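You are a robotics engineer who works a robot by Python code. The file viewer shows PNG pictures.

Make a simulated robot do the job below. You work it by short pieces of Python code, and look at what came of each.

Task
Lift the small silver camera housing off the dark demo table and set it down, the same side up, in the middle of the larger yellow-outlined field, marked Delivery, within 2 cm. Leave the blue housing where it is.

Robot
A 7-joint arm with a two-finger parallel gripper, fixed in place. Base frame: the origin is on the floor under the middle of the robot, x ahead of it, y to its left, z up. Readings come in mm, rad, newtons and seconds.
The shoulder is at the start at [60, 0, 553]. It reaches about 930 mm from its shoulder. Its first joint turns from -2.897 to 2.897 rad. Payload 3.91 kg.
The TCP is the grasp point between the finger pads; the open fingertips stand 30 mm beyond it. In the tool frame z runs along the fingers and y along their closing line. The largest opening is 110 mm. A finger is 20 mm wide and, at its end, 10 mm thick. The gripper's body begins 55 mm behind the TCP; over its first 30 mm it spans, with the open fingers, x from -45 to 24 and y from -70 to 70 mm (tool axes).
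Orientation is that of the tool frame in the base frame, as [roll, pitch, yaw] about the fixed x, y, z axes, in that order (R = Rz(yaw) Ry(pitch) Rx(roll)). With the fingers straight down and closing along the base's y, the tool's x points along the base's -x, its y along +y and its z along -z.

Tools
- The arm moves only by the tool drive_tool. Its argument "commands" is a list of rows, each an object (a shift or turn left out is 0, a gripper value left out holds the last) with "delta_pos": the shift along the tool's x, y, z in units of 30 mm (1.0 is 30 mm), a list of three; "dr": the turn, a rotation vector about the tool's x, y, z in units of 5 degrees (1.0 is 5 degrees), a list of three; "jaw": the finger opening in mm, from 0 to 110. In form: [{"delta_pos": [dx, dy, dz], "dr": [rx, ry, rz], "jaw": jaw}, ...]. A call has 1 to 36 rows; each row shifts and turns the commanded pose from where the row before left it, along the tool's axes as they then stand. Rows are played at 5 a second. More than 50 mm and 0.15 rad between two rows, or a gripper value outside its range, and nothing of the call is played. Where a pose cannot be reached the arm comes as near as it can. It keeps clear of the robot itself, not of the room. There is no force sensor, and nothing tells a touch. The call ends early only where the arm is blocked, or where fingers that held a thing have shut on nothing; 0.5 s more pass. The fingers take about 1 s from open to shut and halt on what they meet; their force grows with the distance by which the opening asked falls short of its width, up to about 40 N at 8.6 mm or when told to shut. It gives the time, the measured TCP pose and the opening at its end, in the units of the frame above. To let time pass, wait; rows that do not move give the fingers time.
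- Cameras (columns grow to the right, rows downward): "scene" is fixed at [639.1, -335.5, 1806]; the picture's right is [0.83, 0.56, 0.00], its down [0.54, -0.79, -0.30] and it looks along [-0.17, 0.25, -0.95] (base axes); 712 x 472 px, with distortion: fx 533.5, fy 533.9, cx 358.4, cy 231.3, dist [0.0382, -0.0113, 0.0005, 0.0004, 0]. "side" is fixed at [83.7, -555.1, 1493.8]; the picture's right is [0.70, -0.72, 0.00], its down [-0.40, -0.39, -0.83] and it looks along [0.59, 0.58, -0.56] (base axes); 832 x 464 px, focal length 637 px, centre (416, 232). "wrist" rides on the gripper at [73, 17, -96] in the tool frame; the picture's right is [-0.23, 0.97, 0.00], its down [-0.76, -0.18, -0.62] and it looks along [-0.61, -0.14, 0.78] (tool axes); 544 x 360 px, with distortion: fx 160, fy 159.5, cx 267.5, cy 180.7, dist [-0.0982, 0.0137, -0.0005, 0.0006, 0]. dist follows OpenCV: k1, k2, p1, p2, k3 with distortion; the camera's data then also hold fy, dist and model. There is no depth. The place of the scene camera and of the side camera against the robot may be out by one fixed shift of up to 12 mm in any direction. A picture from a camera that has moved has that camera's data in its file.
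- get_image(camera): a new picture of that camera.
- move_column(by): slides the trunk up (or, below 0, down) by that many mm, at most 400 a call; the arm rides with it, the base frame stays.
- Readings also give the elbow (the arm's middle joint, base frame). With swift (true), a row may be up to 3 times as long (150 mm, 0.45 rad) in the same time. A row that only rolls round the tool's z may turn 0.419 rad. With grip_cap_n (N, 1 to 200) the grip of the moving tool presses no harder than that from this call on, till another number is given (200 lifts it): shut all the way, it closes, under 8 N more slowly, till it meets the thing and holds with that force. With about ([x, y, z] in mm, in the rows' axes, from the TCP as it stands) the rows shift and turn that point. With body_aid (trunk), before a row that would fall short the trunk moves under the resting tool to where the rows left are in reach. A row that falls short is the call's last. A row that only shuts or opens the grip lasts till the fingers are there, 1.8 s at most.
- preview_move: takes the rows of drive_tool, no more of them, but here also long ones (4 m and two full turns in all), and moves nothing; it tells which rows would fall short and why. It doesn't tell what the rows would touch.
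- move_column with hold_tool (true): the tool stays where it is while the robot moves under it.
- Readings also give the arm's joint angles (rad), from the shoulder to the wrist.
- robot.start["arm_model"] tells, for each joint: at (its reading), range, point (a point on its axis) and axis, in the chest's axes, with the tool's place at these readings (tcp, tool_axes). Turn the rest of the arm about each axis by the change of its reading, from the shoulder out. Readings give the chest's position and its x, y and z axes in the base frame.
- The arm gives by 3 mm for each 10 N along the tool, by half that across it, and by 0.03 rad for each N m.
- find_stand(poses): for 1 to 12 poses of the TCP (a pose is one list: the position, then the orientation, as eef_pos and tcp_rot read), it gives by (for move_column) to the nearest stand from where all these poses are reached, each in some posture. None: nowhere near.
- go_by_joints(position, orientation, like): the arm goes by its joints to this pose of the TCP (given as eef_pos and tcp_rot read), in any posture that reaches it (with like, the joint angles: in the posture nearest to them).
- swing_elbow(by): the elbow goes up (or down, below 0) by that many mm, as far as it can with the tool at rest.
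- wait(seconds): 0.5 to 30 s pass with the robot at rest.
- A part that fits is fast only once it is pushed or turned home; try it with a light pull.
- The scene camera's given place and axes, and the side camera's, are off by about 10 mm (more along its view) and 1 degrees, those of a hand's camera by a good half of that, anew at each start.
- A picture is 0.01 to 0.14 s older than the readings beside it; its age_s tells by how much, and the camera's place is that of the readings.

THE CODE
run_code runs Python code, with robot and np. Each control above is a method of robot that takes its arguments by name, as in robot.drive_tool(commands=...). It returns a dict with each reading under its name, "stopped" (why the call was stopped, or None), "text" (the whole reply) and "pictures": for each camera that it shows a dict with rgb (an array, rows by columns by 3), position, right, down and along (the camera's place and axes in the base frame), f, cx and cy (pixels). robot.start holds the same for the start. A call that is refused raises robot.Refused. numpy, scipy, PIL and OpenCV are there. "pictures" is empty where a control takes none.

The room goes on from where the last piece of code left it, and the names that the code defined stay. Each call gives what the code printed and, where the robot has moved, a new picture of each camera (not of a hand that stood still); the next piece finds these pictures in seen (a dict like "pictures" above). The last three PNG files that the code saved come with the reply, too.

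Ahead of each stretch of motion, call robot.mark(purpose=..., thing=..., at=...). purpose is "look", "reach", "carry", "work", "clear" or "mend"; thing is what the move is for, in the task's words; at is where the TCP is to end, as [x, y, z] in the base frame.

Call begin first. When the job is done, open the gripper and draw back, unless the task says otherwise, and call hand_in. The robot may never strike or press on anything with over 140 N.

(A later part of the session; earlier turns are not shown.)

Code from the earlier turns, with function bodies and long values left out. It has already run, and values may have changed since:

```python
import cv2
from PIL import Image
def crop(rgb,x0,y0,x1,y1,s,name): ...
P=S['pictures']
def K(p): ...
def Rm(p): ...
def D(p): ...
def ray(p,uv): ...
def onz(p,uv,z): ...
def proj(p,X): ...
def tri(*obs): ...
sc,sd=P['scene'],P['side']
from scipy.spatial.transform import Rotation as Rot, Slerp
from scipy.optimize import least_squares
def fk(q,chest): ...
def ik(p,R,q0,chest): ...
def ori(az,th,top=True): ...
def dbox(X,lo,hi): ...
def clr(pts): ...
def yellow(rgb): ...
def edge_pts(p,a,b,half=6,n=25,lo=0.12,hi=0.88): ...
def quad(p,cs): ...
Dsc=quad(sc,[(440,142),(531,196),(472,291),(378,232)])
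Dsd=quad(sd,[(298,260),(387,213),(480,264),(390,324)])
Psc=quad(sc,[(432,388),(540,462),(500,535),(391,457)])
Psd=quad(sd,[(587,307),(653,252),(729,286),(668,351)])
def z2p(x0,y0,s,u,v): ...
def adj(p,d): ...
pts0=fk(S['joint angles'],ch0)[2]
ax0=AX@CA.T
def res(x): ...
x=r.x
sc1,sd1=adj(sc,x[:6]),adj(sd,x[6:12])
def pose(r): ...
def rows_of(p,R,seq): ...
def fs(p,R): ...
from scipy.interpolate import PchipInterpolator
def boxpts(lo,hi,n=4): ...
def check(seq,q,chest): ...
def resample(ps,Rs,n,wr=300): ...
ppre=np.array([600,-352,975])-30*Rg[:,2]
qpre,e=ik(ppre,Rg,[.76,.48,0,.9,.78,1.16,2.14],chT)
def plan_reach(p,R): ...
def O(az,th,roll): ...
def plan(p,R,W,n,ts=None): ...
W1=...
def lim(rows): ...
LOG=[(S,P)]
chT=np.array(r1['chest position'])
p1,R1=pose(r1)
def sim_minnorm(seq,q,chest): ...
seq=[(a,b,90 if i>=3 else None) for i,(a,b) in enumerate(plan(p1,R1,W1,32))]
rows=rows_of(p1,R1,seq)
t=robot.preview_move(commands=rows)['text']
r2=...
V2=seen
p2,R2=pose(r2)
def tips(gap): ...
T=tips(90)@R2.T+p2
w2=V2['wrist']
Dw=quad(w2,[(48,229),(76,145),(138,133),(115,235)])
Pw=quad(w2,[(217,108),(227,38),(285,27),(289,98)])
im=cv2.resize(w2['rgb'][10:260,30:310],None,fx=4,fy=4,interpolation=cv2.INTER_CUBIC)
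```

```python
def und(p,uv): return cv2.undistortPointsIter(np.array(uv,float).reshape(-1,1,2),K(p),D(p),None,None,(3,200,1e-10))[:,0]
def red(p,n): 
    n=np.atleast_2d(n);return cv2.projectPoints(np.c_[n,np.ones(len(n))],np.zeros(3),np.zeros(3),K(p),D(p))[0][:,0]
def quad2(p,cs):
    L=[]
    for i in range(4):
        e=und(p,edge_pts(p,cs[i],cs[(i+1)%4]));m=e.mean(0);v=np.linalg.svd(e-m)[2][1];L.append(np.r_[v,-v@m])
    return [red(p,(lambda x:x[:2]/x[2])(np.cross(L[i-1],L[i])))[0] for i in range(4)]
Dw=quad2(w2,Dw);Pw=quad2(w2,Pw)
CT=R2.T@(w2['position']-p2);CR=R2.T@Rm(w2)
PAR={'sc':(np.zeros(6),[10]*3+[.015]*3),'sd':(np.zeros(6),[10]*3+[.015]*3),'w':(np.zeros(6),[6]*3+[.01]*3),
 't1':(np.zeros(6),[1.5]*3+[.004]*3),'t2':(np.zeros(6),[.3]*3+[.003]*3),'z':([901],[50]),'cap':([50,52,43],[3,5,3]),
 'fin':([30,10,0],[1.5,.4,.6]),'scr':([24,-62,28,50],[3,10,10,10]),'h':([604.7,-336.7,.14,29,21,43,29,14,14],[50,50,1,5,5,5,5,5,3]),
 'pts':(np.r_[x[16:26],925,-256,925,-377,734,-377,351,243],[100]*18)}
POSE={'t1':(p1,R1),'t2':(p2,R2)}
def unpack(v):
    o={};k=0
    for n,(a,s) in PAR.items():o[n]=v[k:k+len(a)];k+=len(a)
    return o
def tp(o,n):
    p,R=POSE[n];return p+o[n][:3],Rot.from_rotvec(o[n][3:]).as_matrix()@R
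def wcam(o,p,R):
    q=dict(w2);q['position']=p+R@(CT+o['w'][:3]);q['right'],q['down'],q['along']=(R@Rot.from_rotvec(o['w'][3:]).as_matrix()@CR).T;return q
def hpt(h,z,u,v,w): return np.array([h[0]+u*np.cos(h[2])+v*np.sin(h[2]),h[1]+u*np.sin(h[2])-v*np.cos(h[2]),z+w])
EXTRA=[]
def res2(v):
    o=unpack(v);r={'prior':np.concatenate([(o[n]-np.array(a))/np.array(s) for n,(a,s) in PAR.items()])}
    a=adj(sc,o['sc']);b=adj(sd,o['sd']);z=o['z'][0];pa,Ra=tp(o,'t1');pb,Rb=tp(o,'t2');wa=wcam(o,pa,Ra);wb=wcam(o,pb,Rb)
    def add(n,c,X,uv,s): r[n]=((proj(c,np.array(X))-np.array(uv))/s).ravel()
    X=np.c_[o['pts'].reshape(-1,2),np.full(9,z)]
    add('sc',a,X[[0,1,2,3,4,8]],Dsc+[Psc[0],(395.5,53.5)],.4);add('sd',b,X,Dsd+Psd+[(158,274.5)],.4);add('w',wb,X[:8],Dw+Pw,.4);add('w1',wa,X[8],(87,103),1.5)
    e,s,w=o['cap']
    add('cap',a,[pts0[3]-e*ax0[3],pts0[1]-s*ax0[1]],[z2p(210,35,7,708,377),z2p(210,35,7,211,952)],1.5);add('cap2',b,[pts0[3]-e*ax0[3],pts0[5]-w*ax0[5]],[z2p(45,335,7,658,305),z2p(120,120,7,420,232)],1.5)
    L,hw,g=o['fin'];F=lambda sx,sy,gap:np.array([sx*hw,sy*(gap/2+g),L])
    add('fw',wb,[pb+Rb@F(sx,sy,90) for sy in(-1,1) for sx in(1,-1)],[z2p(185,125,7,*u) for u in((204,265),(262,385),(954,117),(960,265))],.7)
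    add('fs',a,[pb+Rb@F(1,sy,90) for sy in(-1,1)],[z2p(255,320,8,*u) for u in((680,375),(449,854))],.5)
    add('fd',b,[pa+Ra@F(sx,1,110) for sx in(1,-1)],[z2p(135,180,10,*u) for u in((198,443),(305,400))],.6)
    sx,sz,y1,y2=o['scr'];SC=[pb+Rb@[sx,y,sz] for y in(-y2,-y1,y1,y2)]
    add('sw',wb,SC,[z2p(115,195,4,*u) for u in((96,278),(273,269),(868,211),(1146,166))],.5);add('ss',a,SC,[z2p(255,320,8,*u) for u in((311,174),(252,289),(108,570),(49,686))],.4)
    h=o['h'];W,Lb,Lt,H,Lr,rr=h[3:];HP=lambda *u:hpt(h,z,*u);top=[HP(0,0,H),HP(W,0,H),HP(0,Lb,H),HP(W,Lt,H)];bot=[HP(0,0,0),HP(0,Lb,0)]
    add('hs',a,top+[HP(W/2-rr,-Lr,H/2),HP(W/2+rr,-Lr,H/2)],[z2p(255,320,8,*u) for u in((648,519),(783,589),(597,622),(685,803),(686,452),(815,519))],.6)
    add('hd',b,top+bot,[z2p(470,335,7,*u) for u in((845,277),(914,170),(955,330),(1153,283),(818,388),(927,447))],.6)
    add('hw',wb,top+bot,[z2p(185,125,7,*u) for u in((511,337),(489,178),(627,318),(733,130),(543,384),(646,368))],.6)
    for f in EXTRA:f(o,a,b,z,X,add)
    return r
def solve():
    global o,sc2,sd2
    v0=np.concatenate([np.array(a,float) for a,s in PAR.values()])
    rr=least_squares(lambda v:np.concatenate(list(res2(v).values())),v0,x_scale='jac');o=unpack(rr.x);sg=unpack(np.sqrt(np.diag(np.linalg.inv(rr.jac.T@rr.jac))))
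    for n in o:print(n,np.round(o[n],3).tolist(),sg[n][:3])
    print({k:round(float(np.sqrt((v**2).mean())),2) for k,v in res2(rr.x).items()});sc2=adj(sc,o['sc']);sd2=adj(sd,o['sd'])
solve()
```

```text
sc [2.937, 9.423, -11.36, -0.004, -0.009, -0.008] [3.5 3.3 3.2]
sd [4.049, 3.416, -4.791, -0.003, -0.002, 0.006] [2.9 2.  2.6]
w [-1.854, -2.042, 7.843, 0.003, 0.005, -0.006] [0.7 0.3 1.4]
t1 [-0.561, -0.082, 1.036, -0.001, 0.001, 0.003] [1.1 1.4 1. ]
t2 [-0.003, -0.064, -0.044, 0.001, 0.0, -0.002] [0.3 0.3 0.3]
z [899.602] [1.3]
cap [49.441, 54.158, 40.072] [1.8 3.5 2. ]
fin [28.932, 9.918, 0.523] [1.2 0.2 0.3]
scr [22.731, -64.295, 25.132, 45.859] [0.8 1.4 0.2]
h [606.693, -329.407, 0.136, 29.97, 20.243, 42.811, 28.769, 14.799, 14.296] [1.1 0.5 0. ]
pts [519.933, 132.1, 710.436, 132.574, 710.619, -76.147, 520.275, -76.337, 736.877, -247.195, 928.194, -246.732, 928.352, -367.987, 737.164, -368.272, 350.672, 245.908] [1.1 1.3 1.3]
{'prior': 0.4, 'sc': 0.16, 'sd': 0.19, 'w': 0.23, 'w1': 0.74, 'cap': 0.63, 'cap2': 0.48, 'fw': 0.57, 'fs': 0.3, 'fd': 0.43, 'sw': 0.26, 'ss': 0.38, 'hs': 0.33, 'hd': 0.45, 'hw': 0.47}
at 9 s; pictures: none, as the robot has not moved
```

```python
h=o['h'].copy();ZT=o['z'][0];DEL=o['pts'][:8].reshape(4,2).mean(0)
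Rg=ori(np.degrees(h[2]),54);pg=hpt(h,ZT,35.5,14,12.8)-30*Rg[:,2];print(pg,DEL)
seq=resample([p2,pg],[R2,Rg],9);sim_minnorm(seq+seq[-1:],r2['joint angles'],np.array(r2['chest position']));check(seq[-1:],qpre,chT)
rows=rows_of(p2,R2,seq);t=robot.preview_move(commands=rows)['text'];print(t)
if t.startswith('every'):
    robot.mark(purpose='reach',thing='small silver camera housing',at=pg.tolist())
    r3=robot.drive_tool(commands=rows);print(r3['text'])
```

```text
[ 619.7 -341.7  930. ] [615.3  28. ]
0 [ 578.6 -353.7  991.8] [0.5, 0.56, -0.77, 0.69, 1.26, 1.52, 2.16] [ 241.5 -131.7  937. ] [111, 100]
3 [ 594.9 -349.   967.4] [0.43, 0.55, -0.78, 0.8, 1.23, 1.44, 2.1] [ 246.7 -116.9  939.8] [108, 93]
6 [ 614.  -343.4  938.7] [0.37, 0.55, -0.78, 0.89, 1.22, 1.36, 2.05] [ 253.6 -105.   939.8] [101, 82]
9 [ 619.7 -341.7  930. ] [0.35, 0.55, -0.78, 0.92, 1.22, 1.34, 2.04] [ 256.  -102.2  939.2] [99, 78]
0 [ 619.7 -341.7  930. ] [0.74, 0.47, 0.0, 0.92, 0.75, 1.16, 2.17] 0.0 {'table': (3, 52), 'blue': (2, 68), 'silver': (0, 75)}
every row is in reach
time_s: 11.4
eef_pos: [618.0, -343.2, 928.5]
tcp_rot: [-3.14, -0.936, 0.132]
finger_gap: 90.0
joint angles: [0.363, 0.543, -0.764, 0.922, 1.206, 1.342, 2.04]
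elbow: [255.4, -101.4, 939.0]
joints allow a turn about the tool's z of: [0.873, -5.061]
trunk travel left (down, up): [-190.0, 0.0]
chest position: [1.0, 0.6, 634.0]
chest axes: [[1.0, 0.0, -0.0023], [0.0, 1.0, 0.0007], [0.0023, -0.0007, 1.0]]
at 11 s; pictures: scene, wrist, side
```

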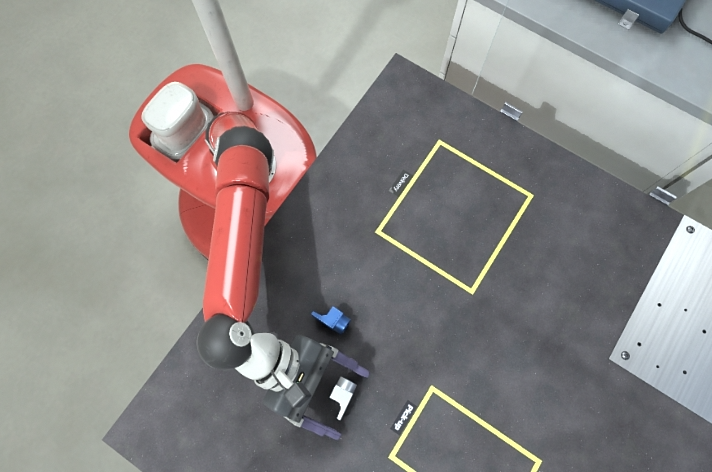

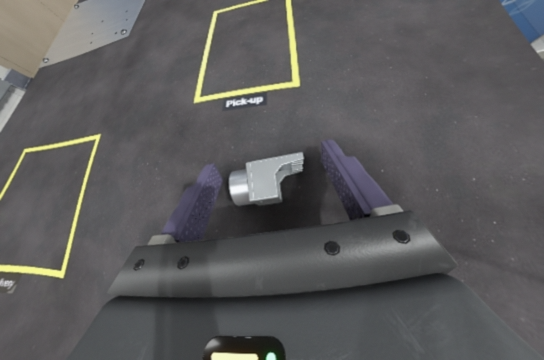

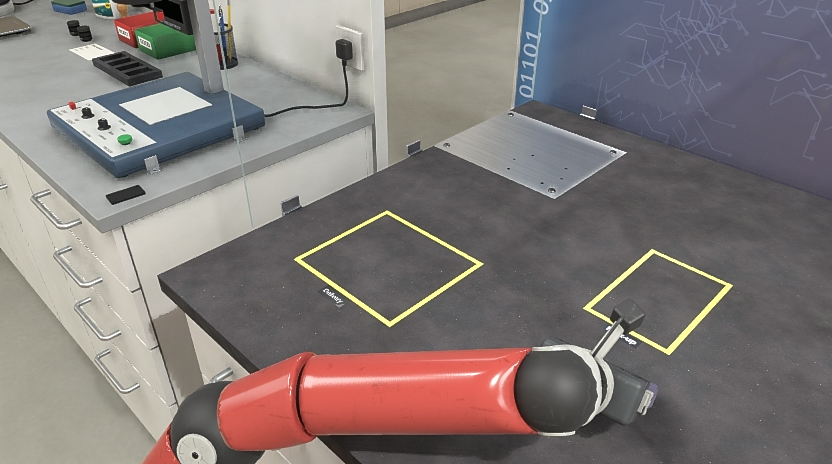

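```python
V3=seen;LOG.append((r3,seen));p3,R3=pose(r3);w3=wcam(o,p3,R3)
W,Lb,Lt,H,Lr,rr=h[3:]
HM=[(0,0,H),(W,0,H),(0,Lb,H),(W,Lt,H),(0,0,0),(0,Lb,0),(W-6,Lt,0)]
def over(rgb,cam,X,box,s,name):
    x0,y0,x1,y1=box;im=cv2.resize(rgb[y0:y1,x0:x1],None,fx=s,fy=s,interpolation=cv2.INTER_CUBIC)
    for c in proj(cam,X): cv2.drawMarker(im,tuple(int(v) for v in (c-[x0,y0]+.5)*s),(255,0,0),cv2.MARKER_CROSS,10,1)
    Image.fromarray(im).save(name)
XH=np.array([hpt(h,ZT,*u) for u in HM]);print((XH-p3)@R3, (hpt(h,ZT,15,-Lr,14.4)-p3)@R3, (tips(90)@R3.T+p3)[:,2].min()-ZT)
over(V3['wrist']['rgb'],w3,XH,(185,125,375,235),7,'a.png');over(V3['scene']['rgb'],sc2,np.r_[XH,tips(90)@R3.T+p3],(270,295,390,450),7,'b.png')
```

```text
[[ -5.7 -15.2  -7.5]
 [ 12.1 -15.3  16.7]
 [ -5.6   5.1  -7.4]
 [ 12.2  27.5  16.8]
 [-28.8 -15.1   9.6]
 [-28.8   5.1   9.6]
 [-14.5  27.6  29. ]] [ -8.4 -30.   13.1] 3.004222169804166
at 11 s; pictures: a.png, b.png
```

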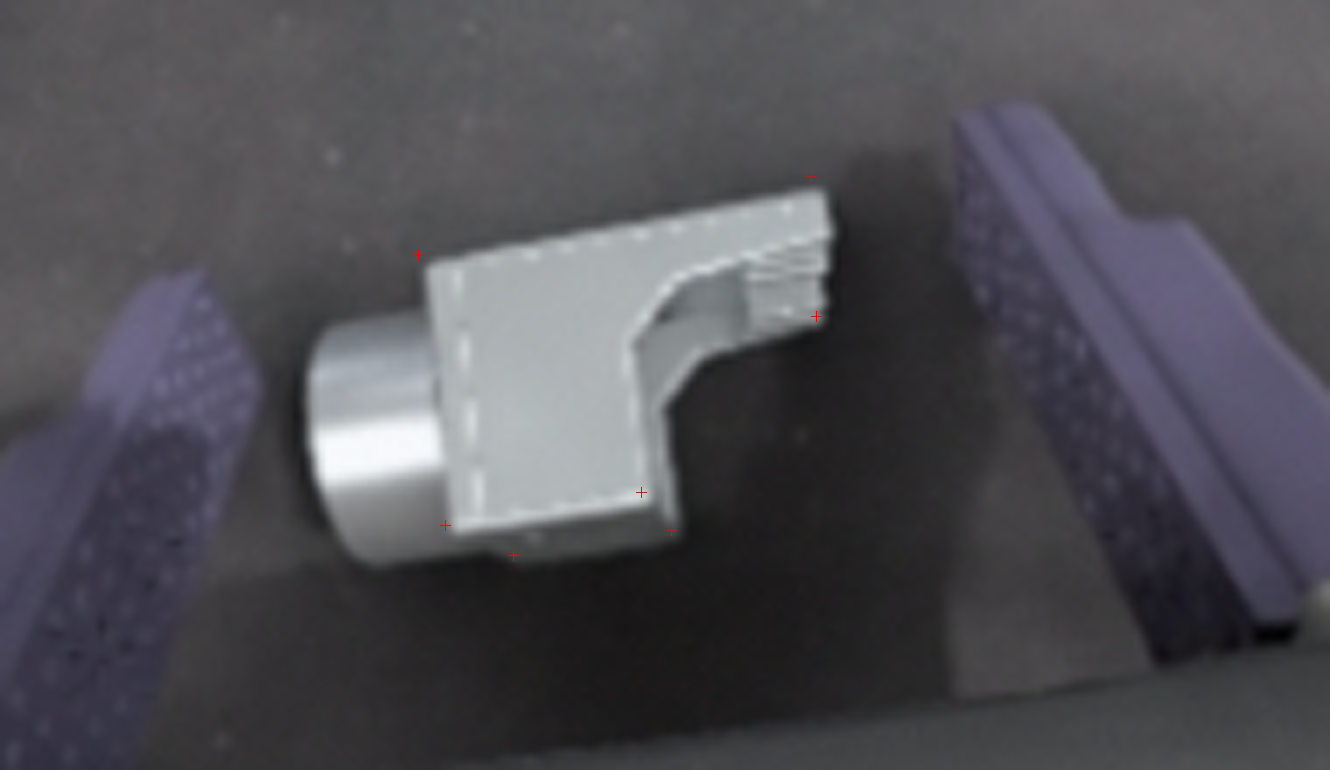

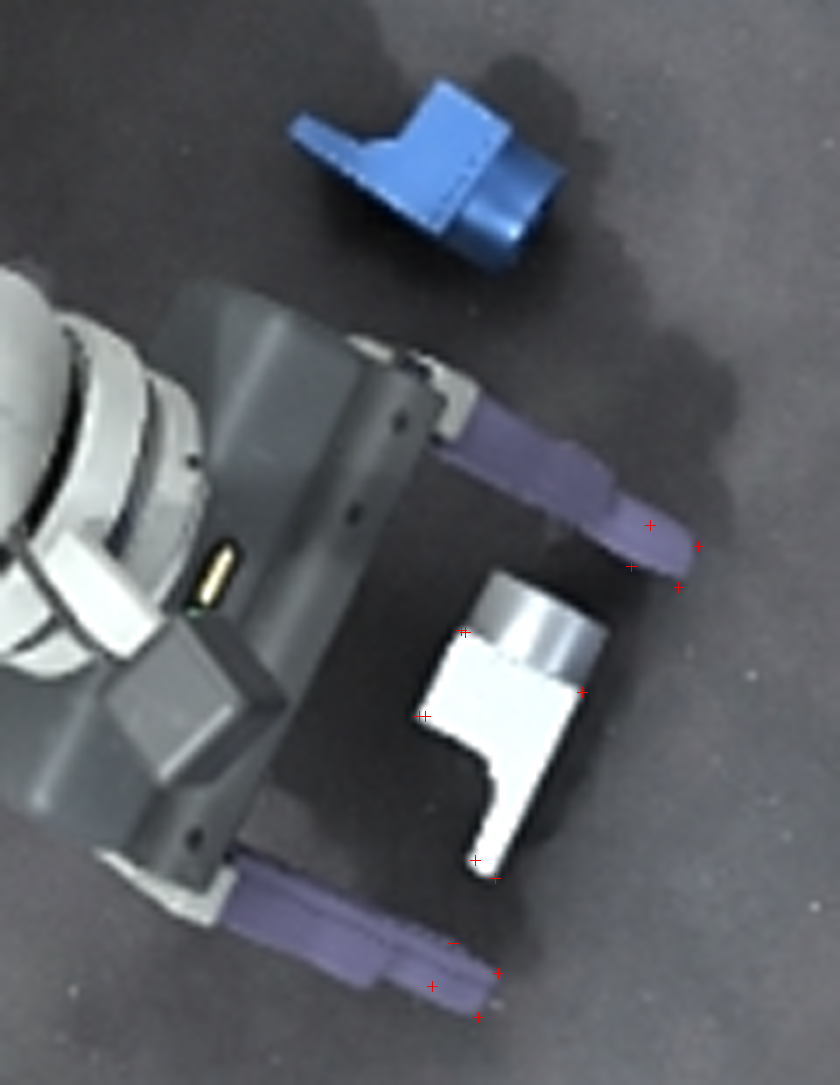

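```python
robot.mark(purpose='reach',thing='small silver camera housing',at=p3.tolist())
r4=robot.drive_tool(commands=[{'jaw':0}],grip_cap_n=16);print(r4['text'])
V4={c:robot.get_image(camera=c)['pictures'][c] for c in('wrist','scene')};p4,R4=pose(r4)
over(V4['wrist']['rgb'],wcam(o,p4,R4),XH,(185,125,375,235),7,'a.png');over(V4['scene']['rgb'],sc2,XH,(270,295,390,450),7,'b.png')
```

```text
time_s: 13.3
eef_pos: [618.0, -343.2, 928.2]
tcp_rot: [-3.137, -0.937, 0.131]
finger_gap: 57.1
joint angles: [0.347, 0.553, -0.808, 0.92, 1.236, 1.356, 2.037]
elbow: [258.7, -98.2, 938.2]
joints allow a turn about the tool's z of: [0.873, -5.061]
trunk travel left (down, up): [-190.0, 0.0]
chest position: [1.2, -1.5, 633.4]
chest axes: [[1.0, 0.0, -0.0022], [0.0, 1.0, 0.0007], [0.0022, -0.0007, 1.0]]
at 13 s; pictures: scene, wrist, side, a.png, b.png
```

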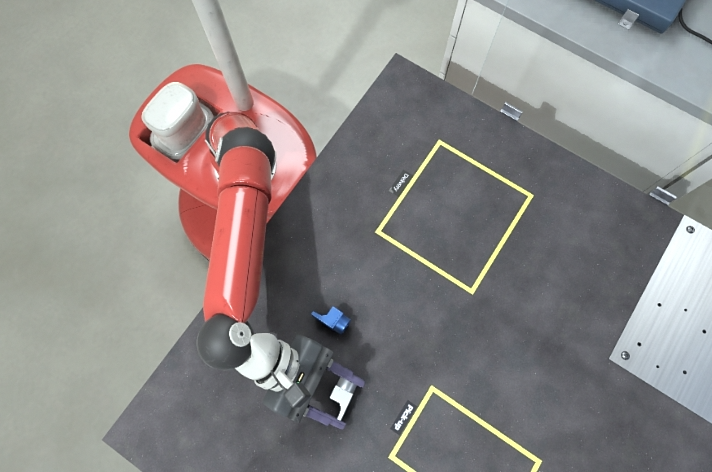

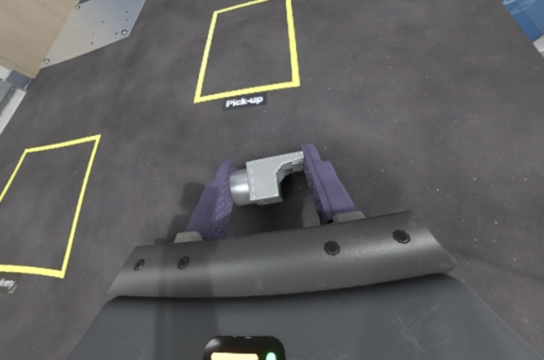

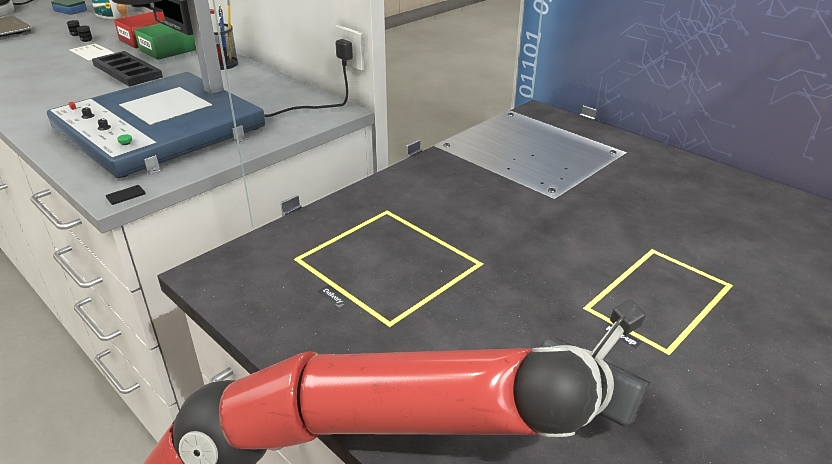

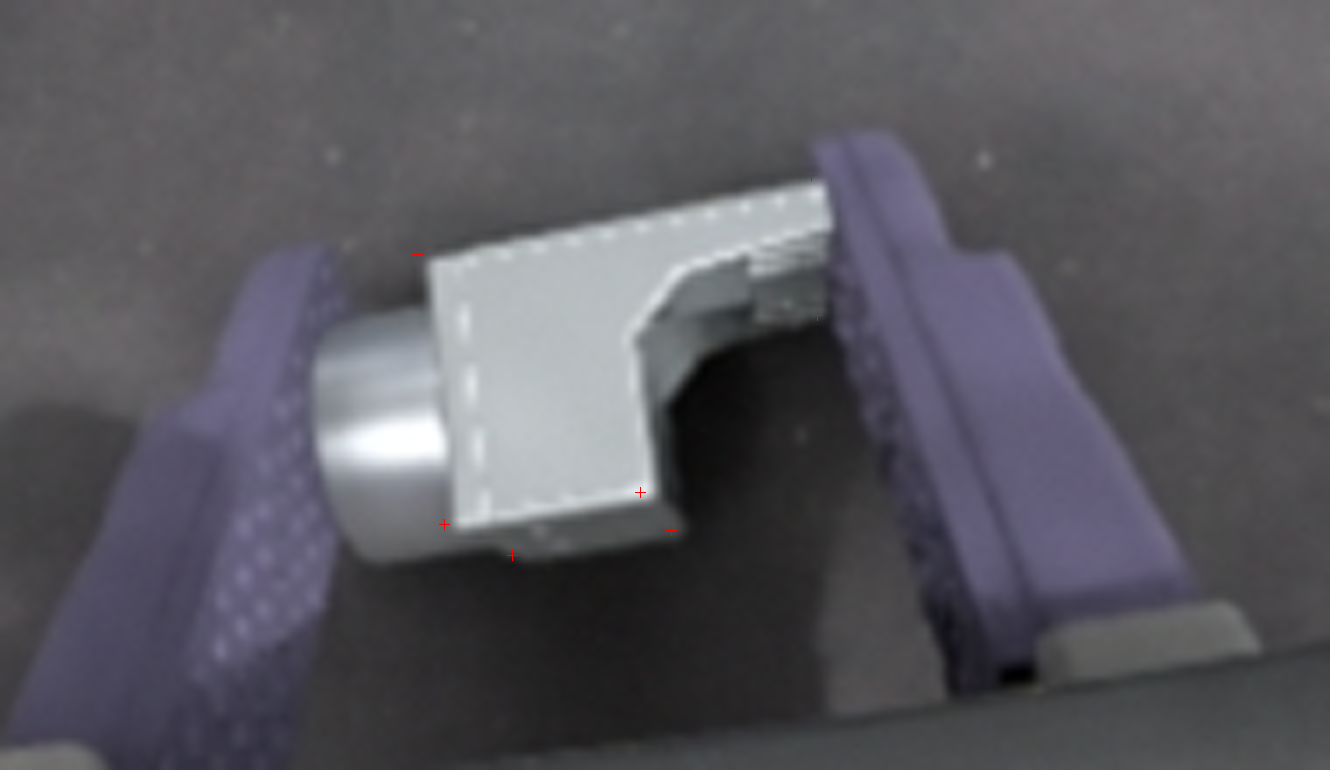

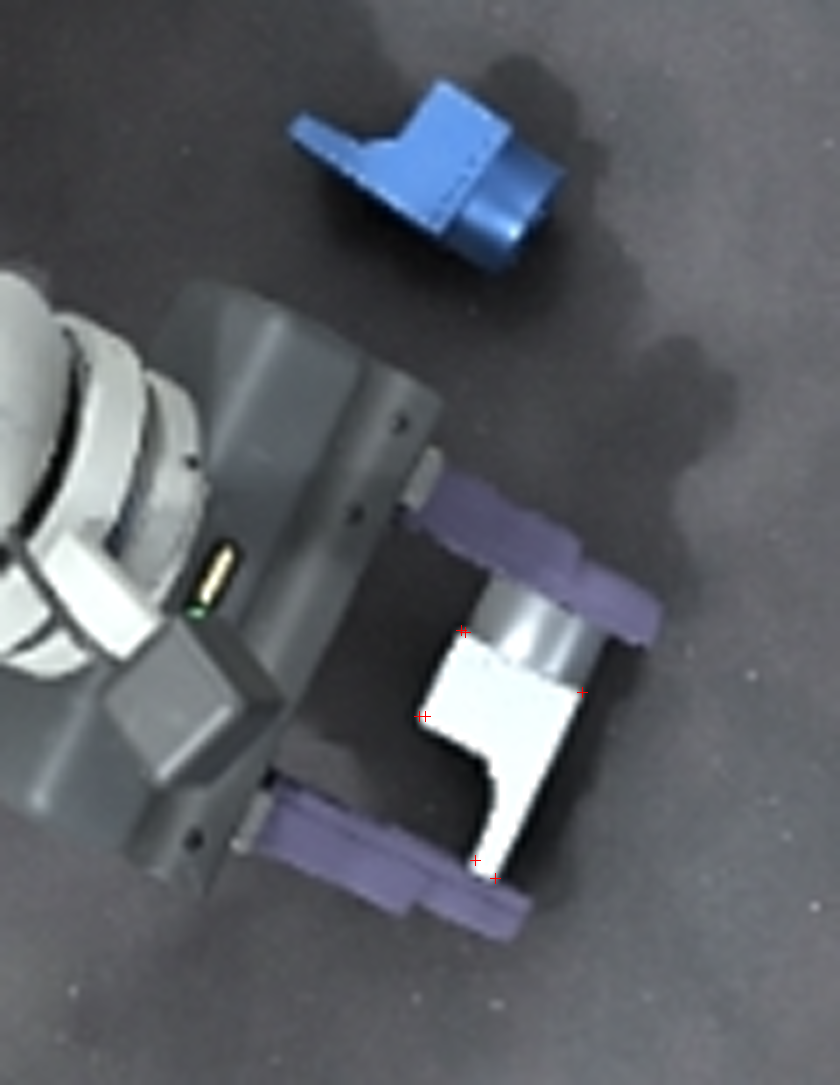

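```python
cen=hpt(h,ZT,15.5-.3,11+1,14.4);off=p4-cen;pd=np.r_[DEL+off[:2],p4[2]];print(pd)
def cpath(p,R,pts,n,R_end=None):
    Wp=np.array([p]+pts,float);ts=np.r_[0,np.cumsum(np.linalg.norm(np.diff(Wp,axis=0),axis=1)**.8)];ts/=ts[-1]
    T=np.linspace(0,1,300);V=PchipInterpolator(ts,Wp)(T);sl=Slerp([0,1],Rot.from_matrix(np.array([R,R if R_end is None else R_end])))
    return resample(list(V),list(sl(T).as_matrix()),n)
seq=cpath(p4,R4,[[610,-340,966],[605,-285,990],[607,-110,988],[pd[0],pd[1]-18,966],pd+[0,0,14]],22)
check(seq,qpre,chT);sim_minnorm(seq,r4['joint angles'],np.array(r4['chest position']))
rows=rows_of(p4,R4,seq);print(lim(rows),robot.preview_move(commands=rows)['text'])
```

```text
[609.9  24.1 928.2]
0 [ 616.9 -343.2  933.2] [0.75, 0.48, 0.0, 0.9, 0.74, 1.18, 2.18] 0.0 {'table': (6, 54), 'blue': (4, 72), 'silver': (0, 80)}
1 [ 614.8 -342.8  943.2] [0.75, 0.48, 0.0, 0.86, 0.73, 1.2, 2.2] 0.0 {'table': (16, 57), 'blue': (6, 79), 'silver': (0, 88)}
2 [ 611.6 -341.4  958.2] [0.75, 0.49, 0.0, 0.8, 0.72, 1.24, 2.24] 0.0 {'table': (31, 60), 'blue': (20, 89), 'silver': (1, 101)}
3 [ 608.1 -332.2  975.2] [0.75, 0.49, 0.0, 0.75, 0.71, 1.28, 2.28] 0.0 {'table': (48, 67), 'blue': (37, 99), 'silver': (18, 116)}
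4 [ 606.  -311.6  985.1] [0.72, 0.44, 0.0, 0.8, 0.69, 1.26, 2.3] 0.0 {'table': (58, 78), 'blue': (45, 99), 'silver': (28, 125)}
5 [ 605.  -289.   989.8] [0.69, 0.38, 0.0, 0.87, 0.68, 1.23, 2.31] 0.0 {'table': (63, 89), 'blue': (49, 97), 'silver': (33, 130)}
6 [ 605. -266.  990.] [0.65, 0.33, 0.0, 0.95, 0.66, 1.18, 2.33] 0.0 {'table': (63, 97), 'blue': (51, 94), 'silver': (33, 133)}
7 [ 605.2 -242.9  989.9] [0.61, 0.28, 0.0, 1.02, 0.64, 1.14, 2.34] 0.0 {'table': (63, 103), 'blue': (51, 94), 'silver': (34, 139)}
8 [ 605.4 -219.8  989.7] [0.57, 0.24, 0.0, 1.08, 0.62, 1.1, 2.37] 0.0 {'table': (63, 109), 'blue': (51, 94), 'silver': (47, 148)}
9 [ 605.7 -196.7  989.5] [0.52, 0.2, 0.0, 1.13, 0.6, 1.07, 2.4] 0.0 {'table': (62, 113), 'blue': (51, 95), 'silver': (65, 159)}
10 [ 606.  -173.6  989.2] [0.47, 0.17, 0.0, 1.18, 0.57, 1.03, 2.44] 0.0 {'table': (62, 116), 'blue': (50, 100), 'silver': (86, 171)}
11 [ 606.4 -150.6  988.8] [0.43, 0.14, 0.0, 1.22, 0.54, 1.0, 2.48] 0.0 {'table': (62, 118), 'blue': (50, 108), 'silver': (107, 186)}
12 [ 606.7 -127.5  988.4] [0.37, 0.11, 0.0, 1.25, 0.5, 0.97, 2.53] 0.0 {'table': (61, 120), 'blue': (53, 119)}
13 [ 607.1 -104.4  987.8] [0.32, 0.09, 0.0, 1.28, 0.46, 0.94, 2.58] 0.0 {'table': (61, 122), 'blue': (65, 132)}
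14 [607.6 -81.4 986.2] [0.27, 0.07, 0.0, 1.31, 0.41, 0.91, 2.64] 0.0 {'table': (59, 120), 'blue': (82, 147)}
15 [608.3 -58.5 983.4] [0.21, 0.06, 0.0, 1.34, 0.36, 0.87, 2.7] 0.0 {'table': (56, 117), 'blue': (100, 162)}
16 [609.  -35.8 979.3] [0.15, 0.04, 0.0, 1.36, 0.31, 0.84, 2.76] 0.0 {'table': (52, 113)}
17 [609.6 -13.4 973.7] [0.1, 0.03, 0.0, 1.39, 0.26, 0.81, 2.83] 0.0 {'table': (47, 108)}
18 [609.9   5.7 966.2] [0.05, 0.03, 0.0, 1.42, 0.21, 0.77, 2.89] 0.0 {'table': (39, 100)}
19 [609.9  16.6 955.7] [0.02, 0.02, 0.01, 1.46, 0.18, 0.74, 2.92] 0.0 {'table': (29, 90)}
20 [609.9  21.8 946.8] [0.01, 0.01, 0.01, 1.49, 0.17, 0.71, 2.93] 0.0 {'table': (20, 81)}
21 [609.9  24.1 942.2] [0.0, 0.01, 0.01, 1.51, 0.17, 0.69, 2.94] 0.0 {'table': (15, 76)}
0 [ 616.9 -343.2  933.2] [0.35, 0.55, -0.81, 0.91, 1.23, 1.36, 2.05] [ 257.  -103.2  938.5] [98, 78]
3 [ 608.1 -332.2  975.2] [0.39, 0.56, -0.81, 0.76, 1.23, 1.44, 2.16] [ 253.3 -111.4  938.1] [101, 88]
6 [ 605. -266.  990.] [0.14, 0.41, -0.87, 0.96, 1.1, 1.34, 2.19] [226.3 -56.6 967.1] [138, 122]
9 [ 605.7 -196.7  989.5] [-0.13, 0.28, -0.9, 1.13, 0.92, 1.19, 2.26] [187.8 -16.8 987.4] [179, 147]
12 [ 606.7 -127.5  988.4] [-0.38, 0.17, -0.91, 1.25, 0.72, 1.03, 2.42] [150.    0.7 999.1] [215, 161]
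15 [608.3 -58.5 983.4] [-0.6, 0.08, -0.88, 1.33, 0.48, 0.9, 2.63] [ 122.8    4.  1004.7] [238, 166]
18 [609.9   5.7 966.2] [-0.75, 0.04, -0.82, 1.42, 0.26, 0.78, 2.86] [ 108.9    4.1 1006.7] [250, 158]
21 [609.9  24.1 942.2] [-0.79, 0.02, -0.79, 1.5, 0.19, 0.7, 2.93] [ 103.2    1.8 1007.5] [254, 144]
(np.float64(23.084218586615634), np.float64(1.740533169808664e-16)) every row is in reach
at 13 s; pictures: scene, wrist, side
```

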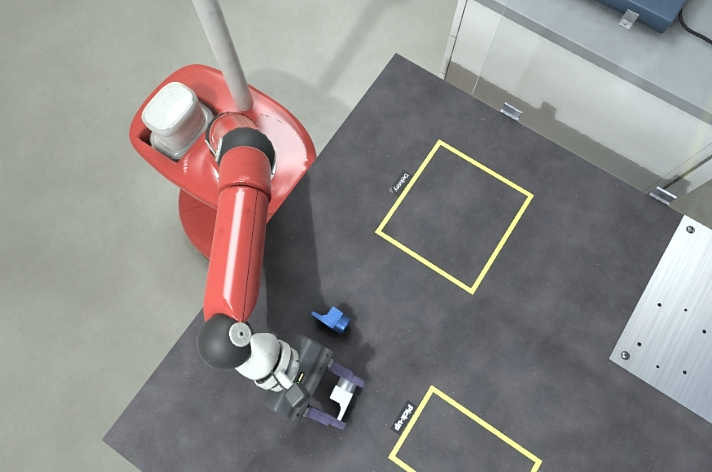

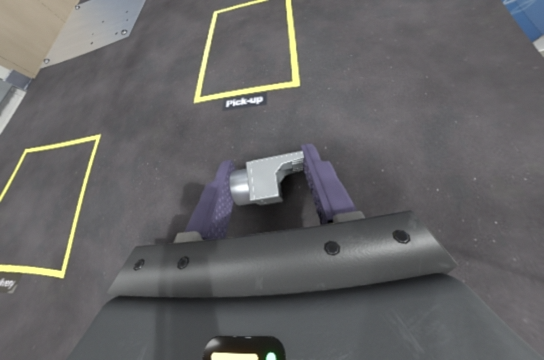

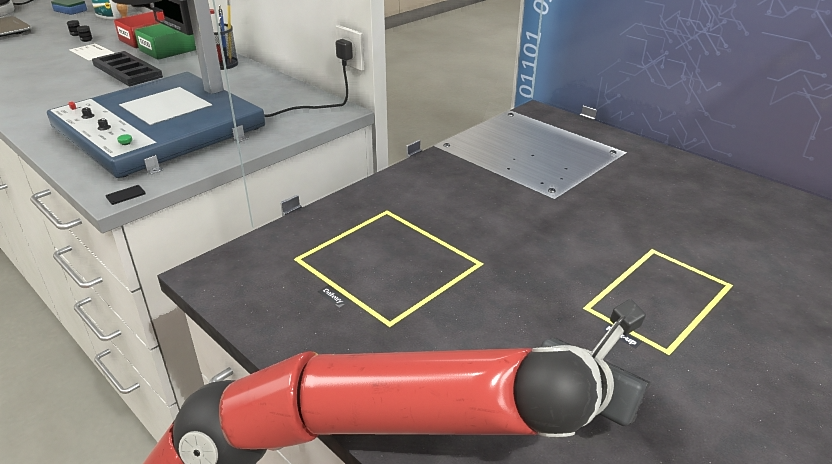

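```python
Rz=Rot.from_euler('z',14,degrees=True).as_matrix();Rd=Rz@R4;pd=np.r_[DEL+(Rz@off)[:2],p4[2]];print(pd)
seq=cpath(p4,R4,[[610,-340,966],[605,-285,990],[607,-110,988],[pd[0],pd[1]-18,966],pd+[0,0,14]],22,Rd)
sim_minnorm(seq,r4['joint angles'],np.array(r4['chest position']))
rows=rows_of(p4,R4,seq);t=robot.preview_move(commands=rows)['text'];print(lim(rows),t)
if t.startswith('every'):
    robot.mark(purpose='carry',thing='small silver camera housing',at=pd.tolist())
    r5=robot.drive_tool(commands=rows);print(r5['text'])
```

```text
[611.1  22.9 928.2]
0 [ 616.9 -343.2  933.2] [0.35, 0.55, -0.81, 0.91, 1.23, 1.36, 2.05] [ 257.1 -103.8  938.2] [97, 78]
3 [ 608.1 -332.7  974.9] [0.42, 0.57, -0.8, 0.72, 1.25, 1.48, 2.15] [ 255.3 -119.9  933.6] [97, 84]
6 [ 605.  -266.7  990. ] [0.21, 0.44, -0.83, 0.9, 1.15, 1.42, 2.14] [232.9 -69.3 961.4] [129, 115]
9 [ 605.7 -197.4  989.5] [-0.02, 0.31, -0.85, 1.08, 1.01, 1.3, 2.16] [200.  -28.5 982.2] [167, 140]
12 [ 606.7 -128.1  988.4] [-0.24, 0.21, -0.84, 1.2, 0.87, 1.17, 2.24] [166.2  -6.5 994.7] [200, 155]
15 [608.7 -59.1 983.4] [-0.42, 0.13, -0.8, 1.29, 0.72, 1.05, 2.35] [ 140.     2.6 1001.4] [224, 160]
18 [611.1   4.8 966.1] [-0.56, 0.08, -0.75, 1.38, 0.61, 0.92, 2.45] [ 124.1    6.  1004.4] [237, 154]
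21 [611.1  22.9 942.2] [-0.59, 0.06, -0.72, 1.46, 0.6, 0.84, 2.43] [ 117.7    4.9 1005.5] [243, 142]
(np.float64(23.126285217835783), np.float64(0.017564432913819827)) every row is in reach
time_s: 18.7
eef_pos: [611.9, 21.6, 940.5]
tcp_rot: [3.133, -0.944, 0.383]
finger_gap: 57.1
joint angles: [-0.543, 0.056, -0.679, 1.475, 0.599, 0.829, 2.417]
elbow: [116.0, 9.6, 1004.6]
joints allow a turn about the tool's z of: [0.524, -5.411]
trunk travel left (down, up): [-190.0, 0.0]
chest position: [1.2, 0.0, 634.1]
chest axes: [[1.0, 0.0, -0.0016], [0.0, 1.0, -0.001], [0.0016, 0.001, 1.0]]
at 19 s; pictures: scene, wrist, side
```

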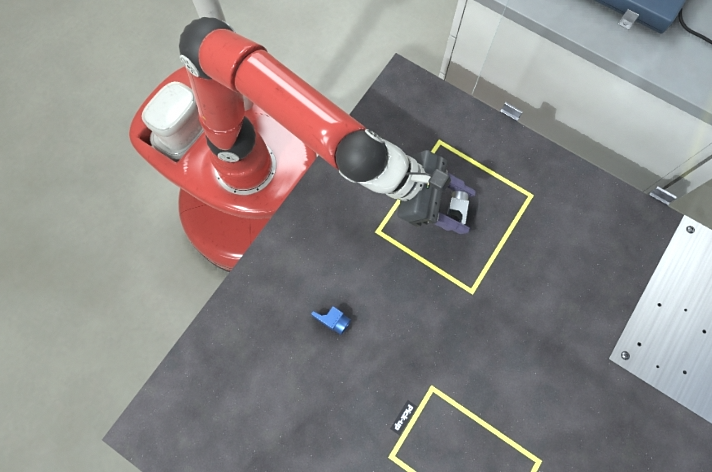

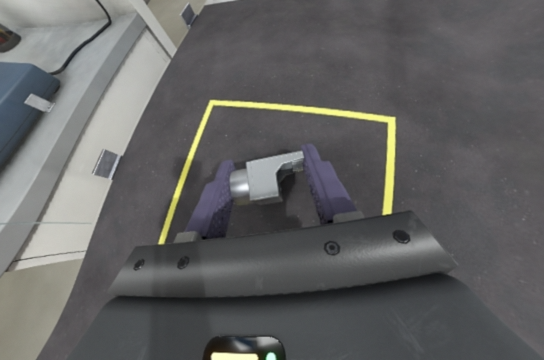

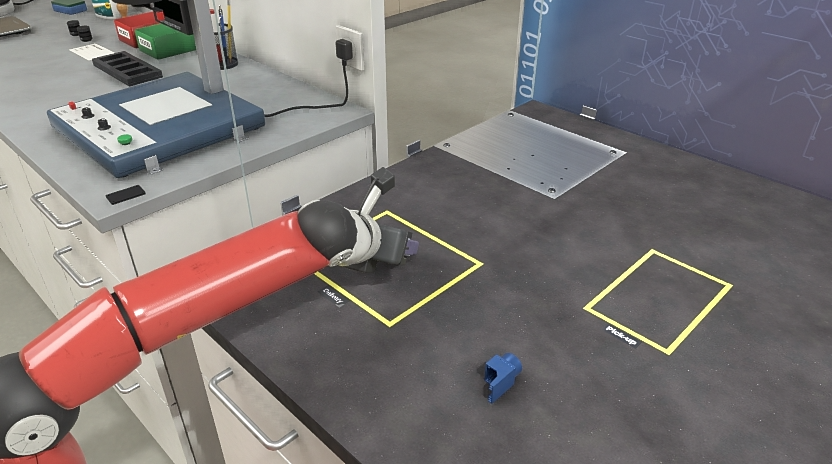

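```python
V5=seen;p5,R5=pose(r5);XT=(XH-p4)@R4;X5=XT@R5.T+p5
over(V5['wrist']['rgb'],wcam(o,p5,R5),X5,(185,125,375,235),7,'a.png');over(V5['scene']['rgb'],sc2,np.r_[X5,tips(57)@R5.T+p5],(400,155,500,250),9,'b.png')
DC=np.c_[o['pts'][:8].reshape(4,2),np.full(4,ZT)]
over(V5['wrist']['rgb'],wcam(o,p5,R5),DC[1:3],(180,80,420,150),5,'c.png');print(X5)
```

```text
[[597.6  32.3 940.5]
 [625.5  43.3 940.7]
 [605.1  13.5 940.6]
 [641.3   3.6 941. ]
 [597.9  32.2 911.7]
 [605.4  13.3 911.9]
 [636.    1.2 912.2]]
at 19 s; pictures: a.png, b.png, c.png
```

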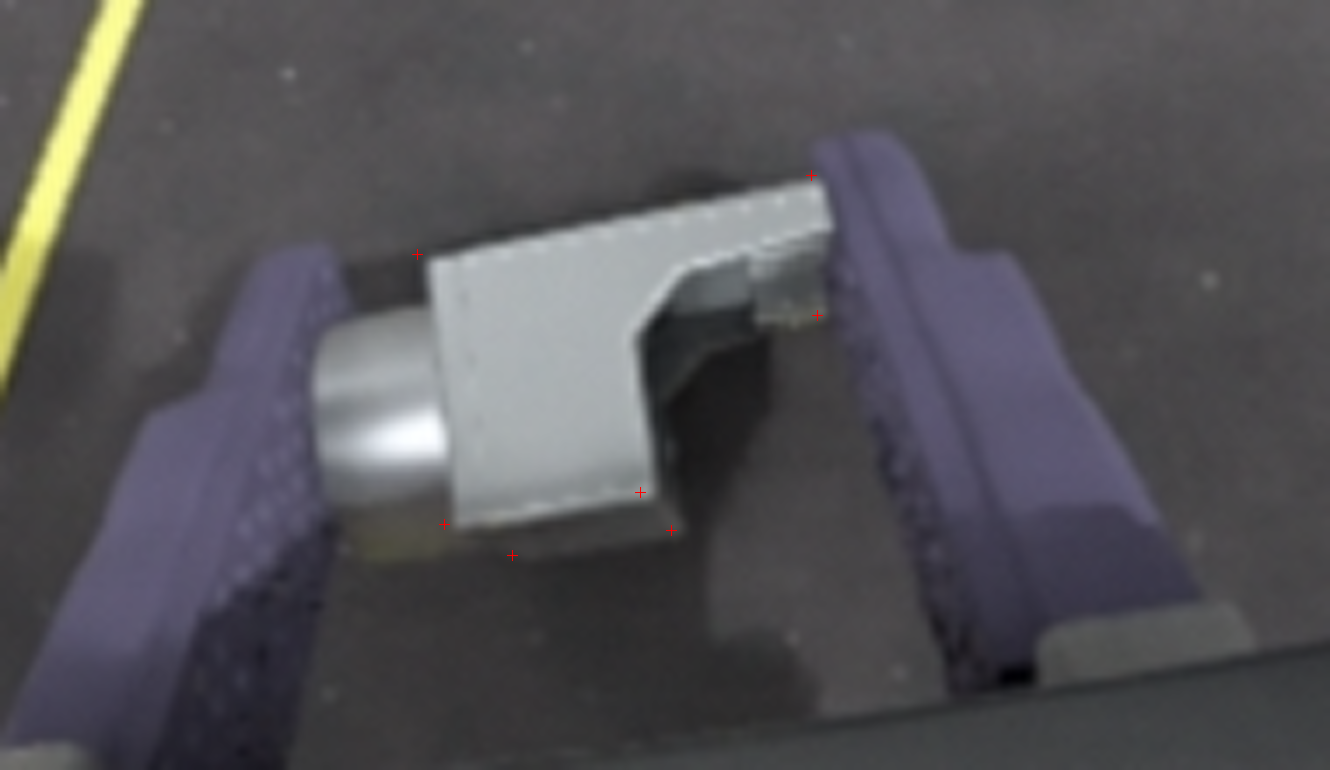

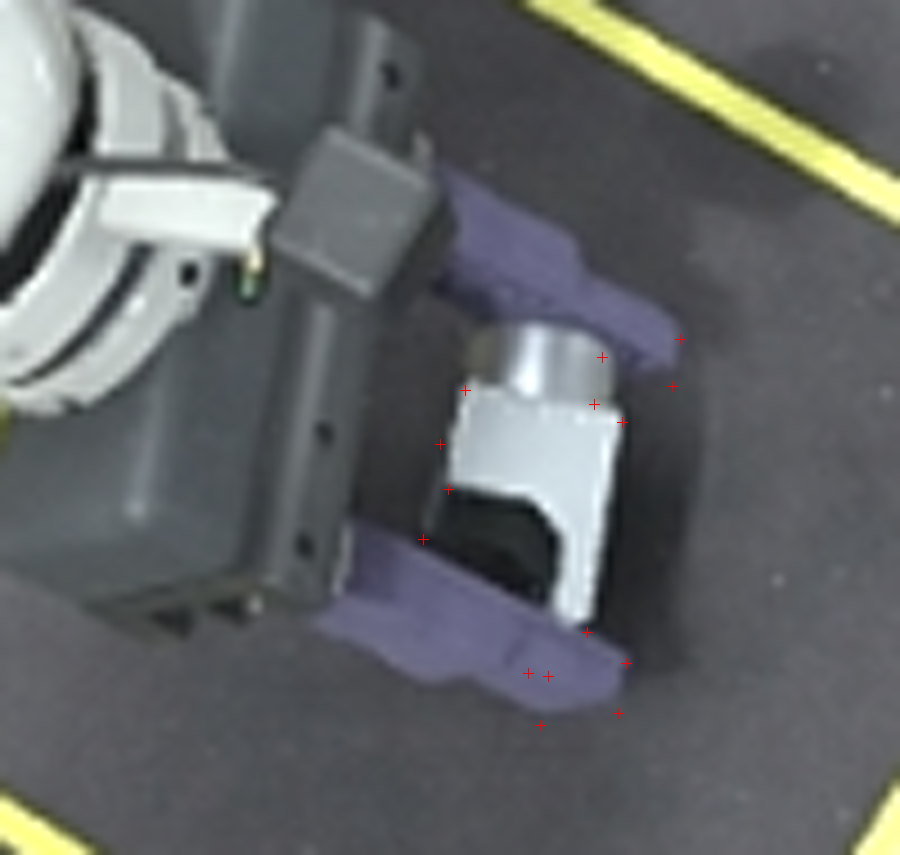

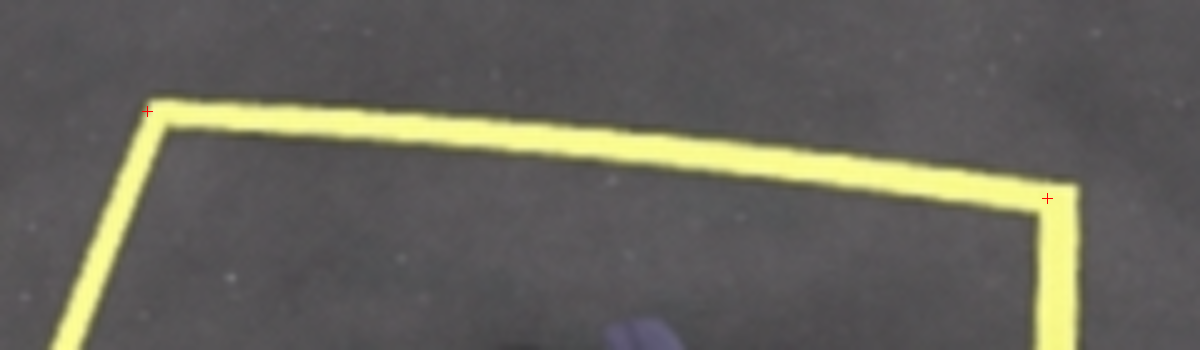

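```python
pe=p5+[-0.7,0,-12.8]
robot.mark(purpose='carry',thing='small silver camera housing',at=pe.tolist())
r6=robot.drive_tool(commands=rows_of(p5,R5,[(p5+(pe-p5)*s,R5) for s in(.3,.65,.88,1)]));print(r6['text'])
```

```text
time_s: 19.9
eef_pos: [610.7, 23.0, 928.8]
tcp_rot: [3.134, -0.943, 0.384]
finger_gap: 57.1
joint angles: [-0.545, 0.045, -0.672, 1.52, 0.606, 0.792, 2.396]
elbow: [108.9, 4.3, 1006.1]
joints allow a turn about the tool's z of: [0.524, -5.411]
trunk travel left (down, up): [-190.0, 0.0]
chest position: [1.1, 0.0, 634.1]
chest axes: [[1.0, 0.0, -0.0014], [0.0, 1.0, -0.001], [0.0014, 0.001, 1.0]]
at 20 s; pictures: scene, wrist, side
```

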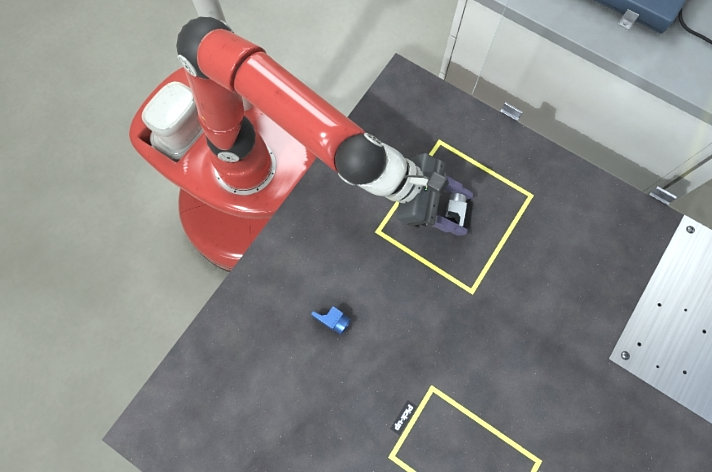

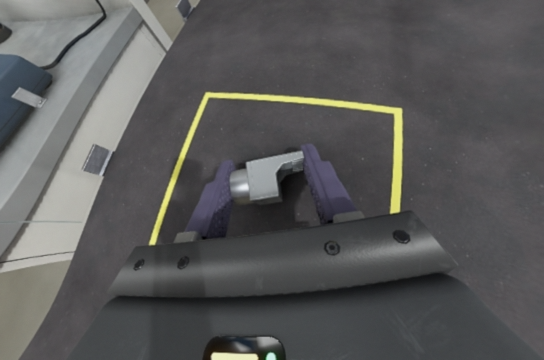

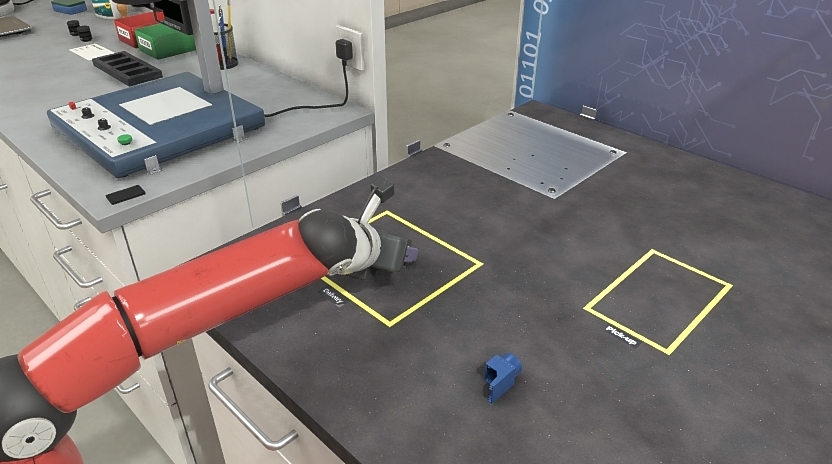

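```python
p6,R6=pose(r6);d=np.array([np.cos(.384),np.sin(.384),0]);pb=p6-70*d+[0,0,105]
seq=cpath(p6,R6,[p6-20*d+[0,0,35],pb],8);sim_minnorm(seq+seq[-1:]*2,r6['joint angles'],np.array(r6['chest position']))
rows=[{'jaw':90}]+rows_of(p6,R6,seq);t=robot.preview_move(commands=rows)['text'];print(t)
if t.startswith('every'):
    robot.mark(purpose='clear',thing='small silver camera housing',at=pb.tolist())
    r7=robot.drive_tool(commands=rows);print(r7['text'])
```

```text
0 [607.3  21.6 935.8] [-0.55, 0.04, -0.67, 1.51, 0.59, 0.81, 2.42] [ 111.2    1.8 1007.2] [248, 139]
3 [580.6  10.8 983. ] [-0.55, -0.01, -0.67, 1.41, 0.5, 0.92, 2.5] [  94.1   -8.6 1009.1] [262, 173]
6 [ 550.3   -1.4 1027.6] [-0.55, -0.06, -0.67, 1.31, 0.44, 1.05, 2.57] [  80.1  -17.3 1009.8] [272, 207]
9 [ 545.8   -3.2 1033.8] [-0.55, -0.06, -0.67, 1.3, 0.43, 1.06, 2.57] [  78.4  -18.3 1009.9] [274, 211]
every row is in reach
time_s: 22.6
eef_pos: [546.1, -3.5, 1034.3]
tcp_rot: [3.133, -0.942, 0.383]
finger_gap: 90.0
joint angles: [-0.518, -0.056, -0.66, 1.292, 0.445, 1.073, 2.564]
elbow: [78.6, -16.1, 1009.9]
joints allow a turn about the tool's z of: [0.349, -6.283]
trunk travel left (down, up): [-190.0, 0.0]
chest position: [0.9, -0.1, 634.1]
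chest axes: [[1.0, 0.0, -0.0011], [0.0, 1.0, -0.0008], [0.0011, 0.0008, 1.0]]
at 23 s; pictures: scene, wrist, side
```

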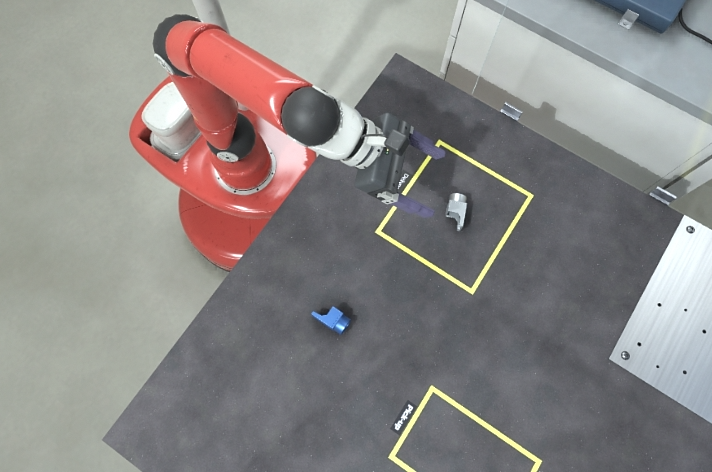

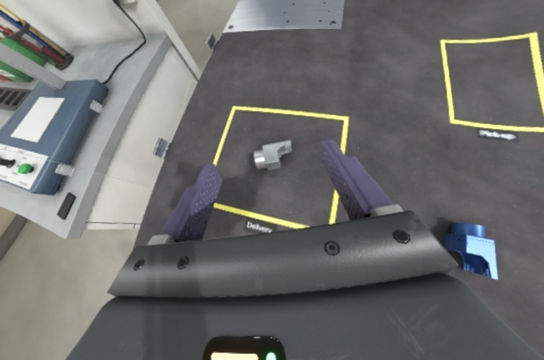

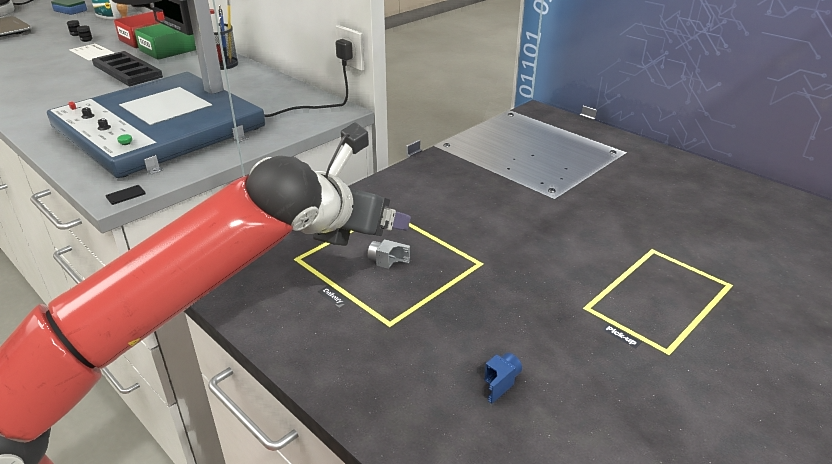

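```python
X6=XT@R6.T+p6;c6=((hpt(h,ZT,15,14,14.4)-p4)@R4)@R6.T+p6;print('centre',c6,'offset',c6[:2]-DEL)
over(seen['scene']['rgb'],sc2,X6,(425,180,490,245),10,'a.png');over(seen['side']['rgb'],sd2,X6,(350,225,430,285),10,'b.png')
Image.fromarray(np.hstack([cv2.resize(v['side']['rgb'][340:415,470:540],None,fx=7,fy=7,interpolation=cv2.INTER_CUBIC) for v in(P,seen)])).save('c.png')
for v in(P,seen):
    f=v['scene']['rgb'][295:345,300:365].astype(int);print(np.argwhere(f[...,2]-f[...,0]>50).mean(0))
```

```text
centre [615.6  26.2 914.6] offset [ 0.3 -1.9]
[24.3 32.8]
[24.3 32.7]
at 23 s; pictures: a.png, b.png, c.png
```

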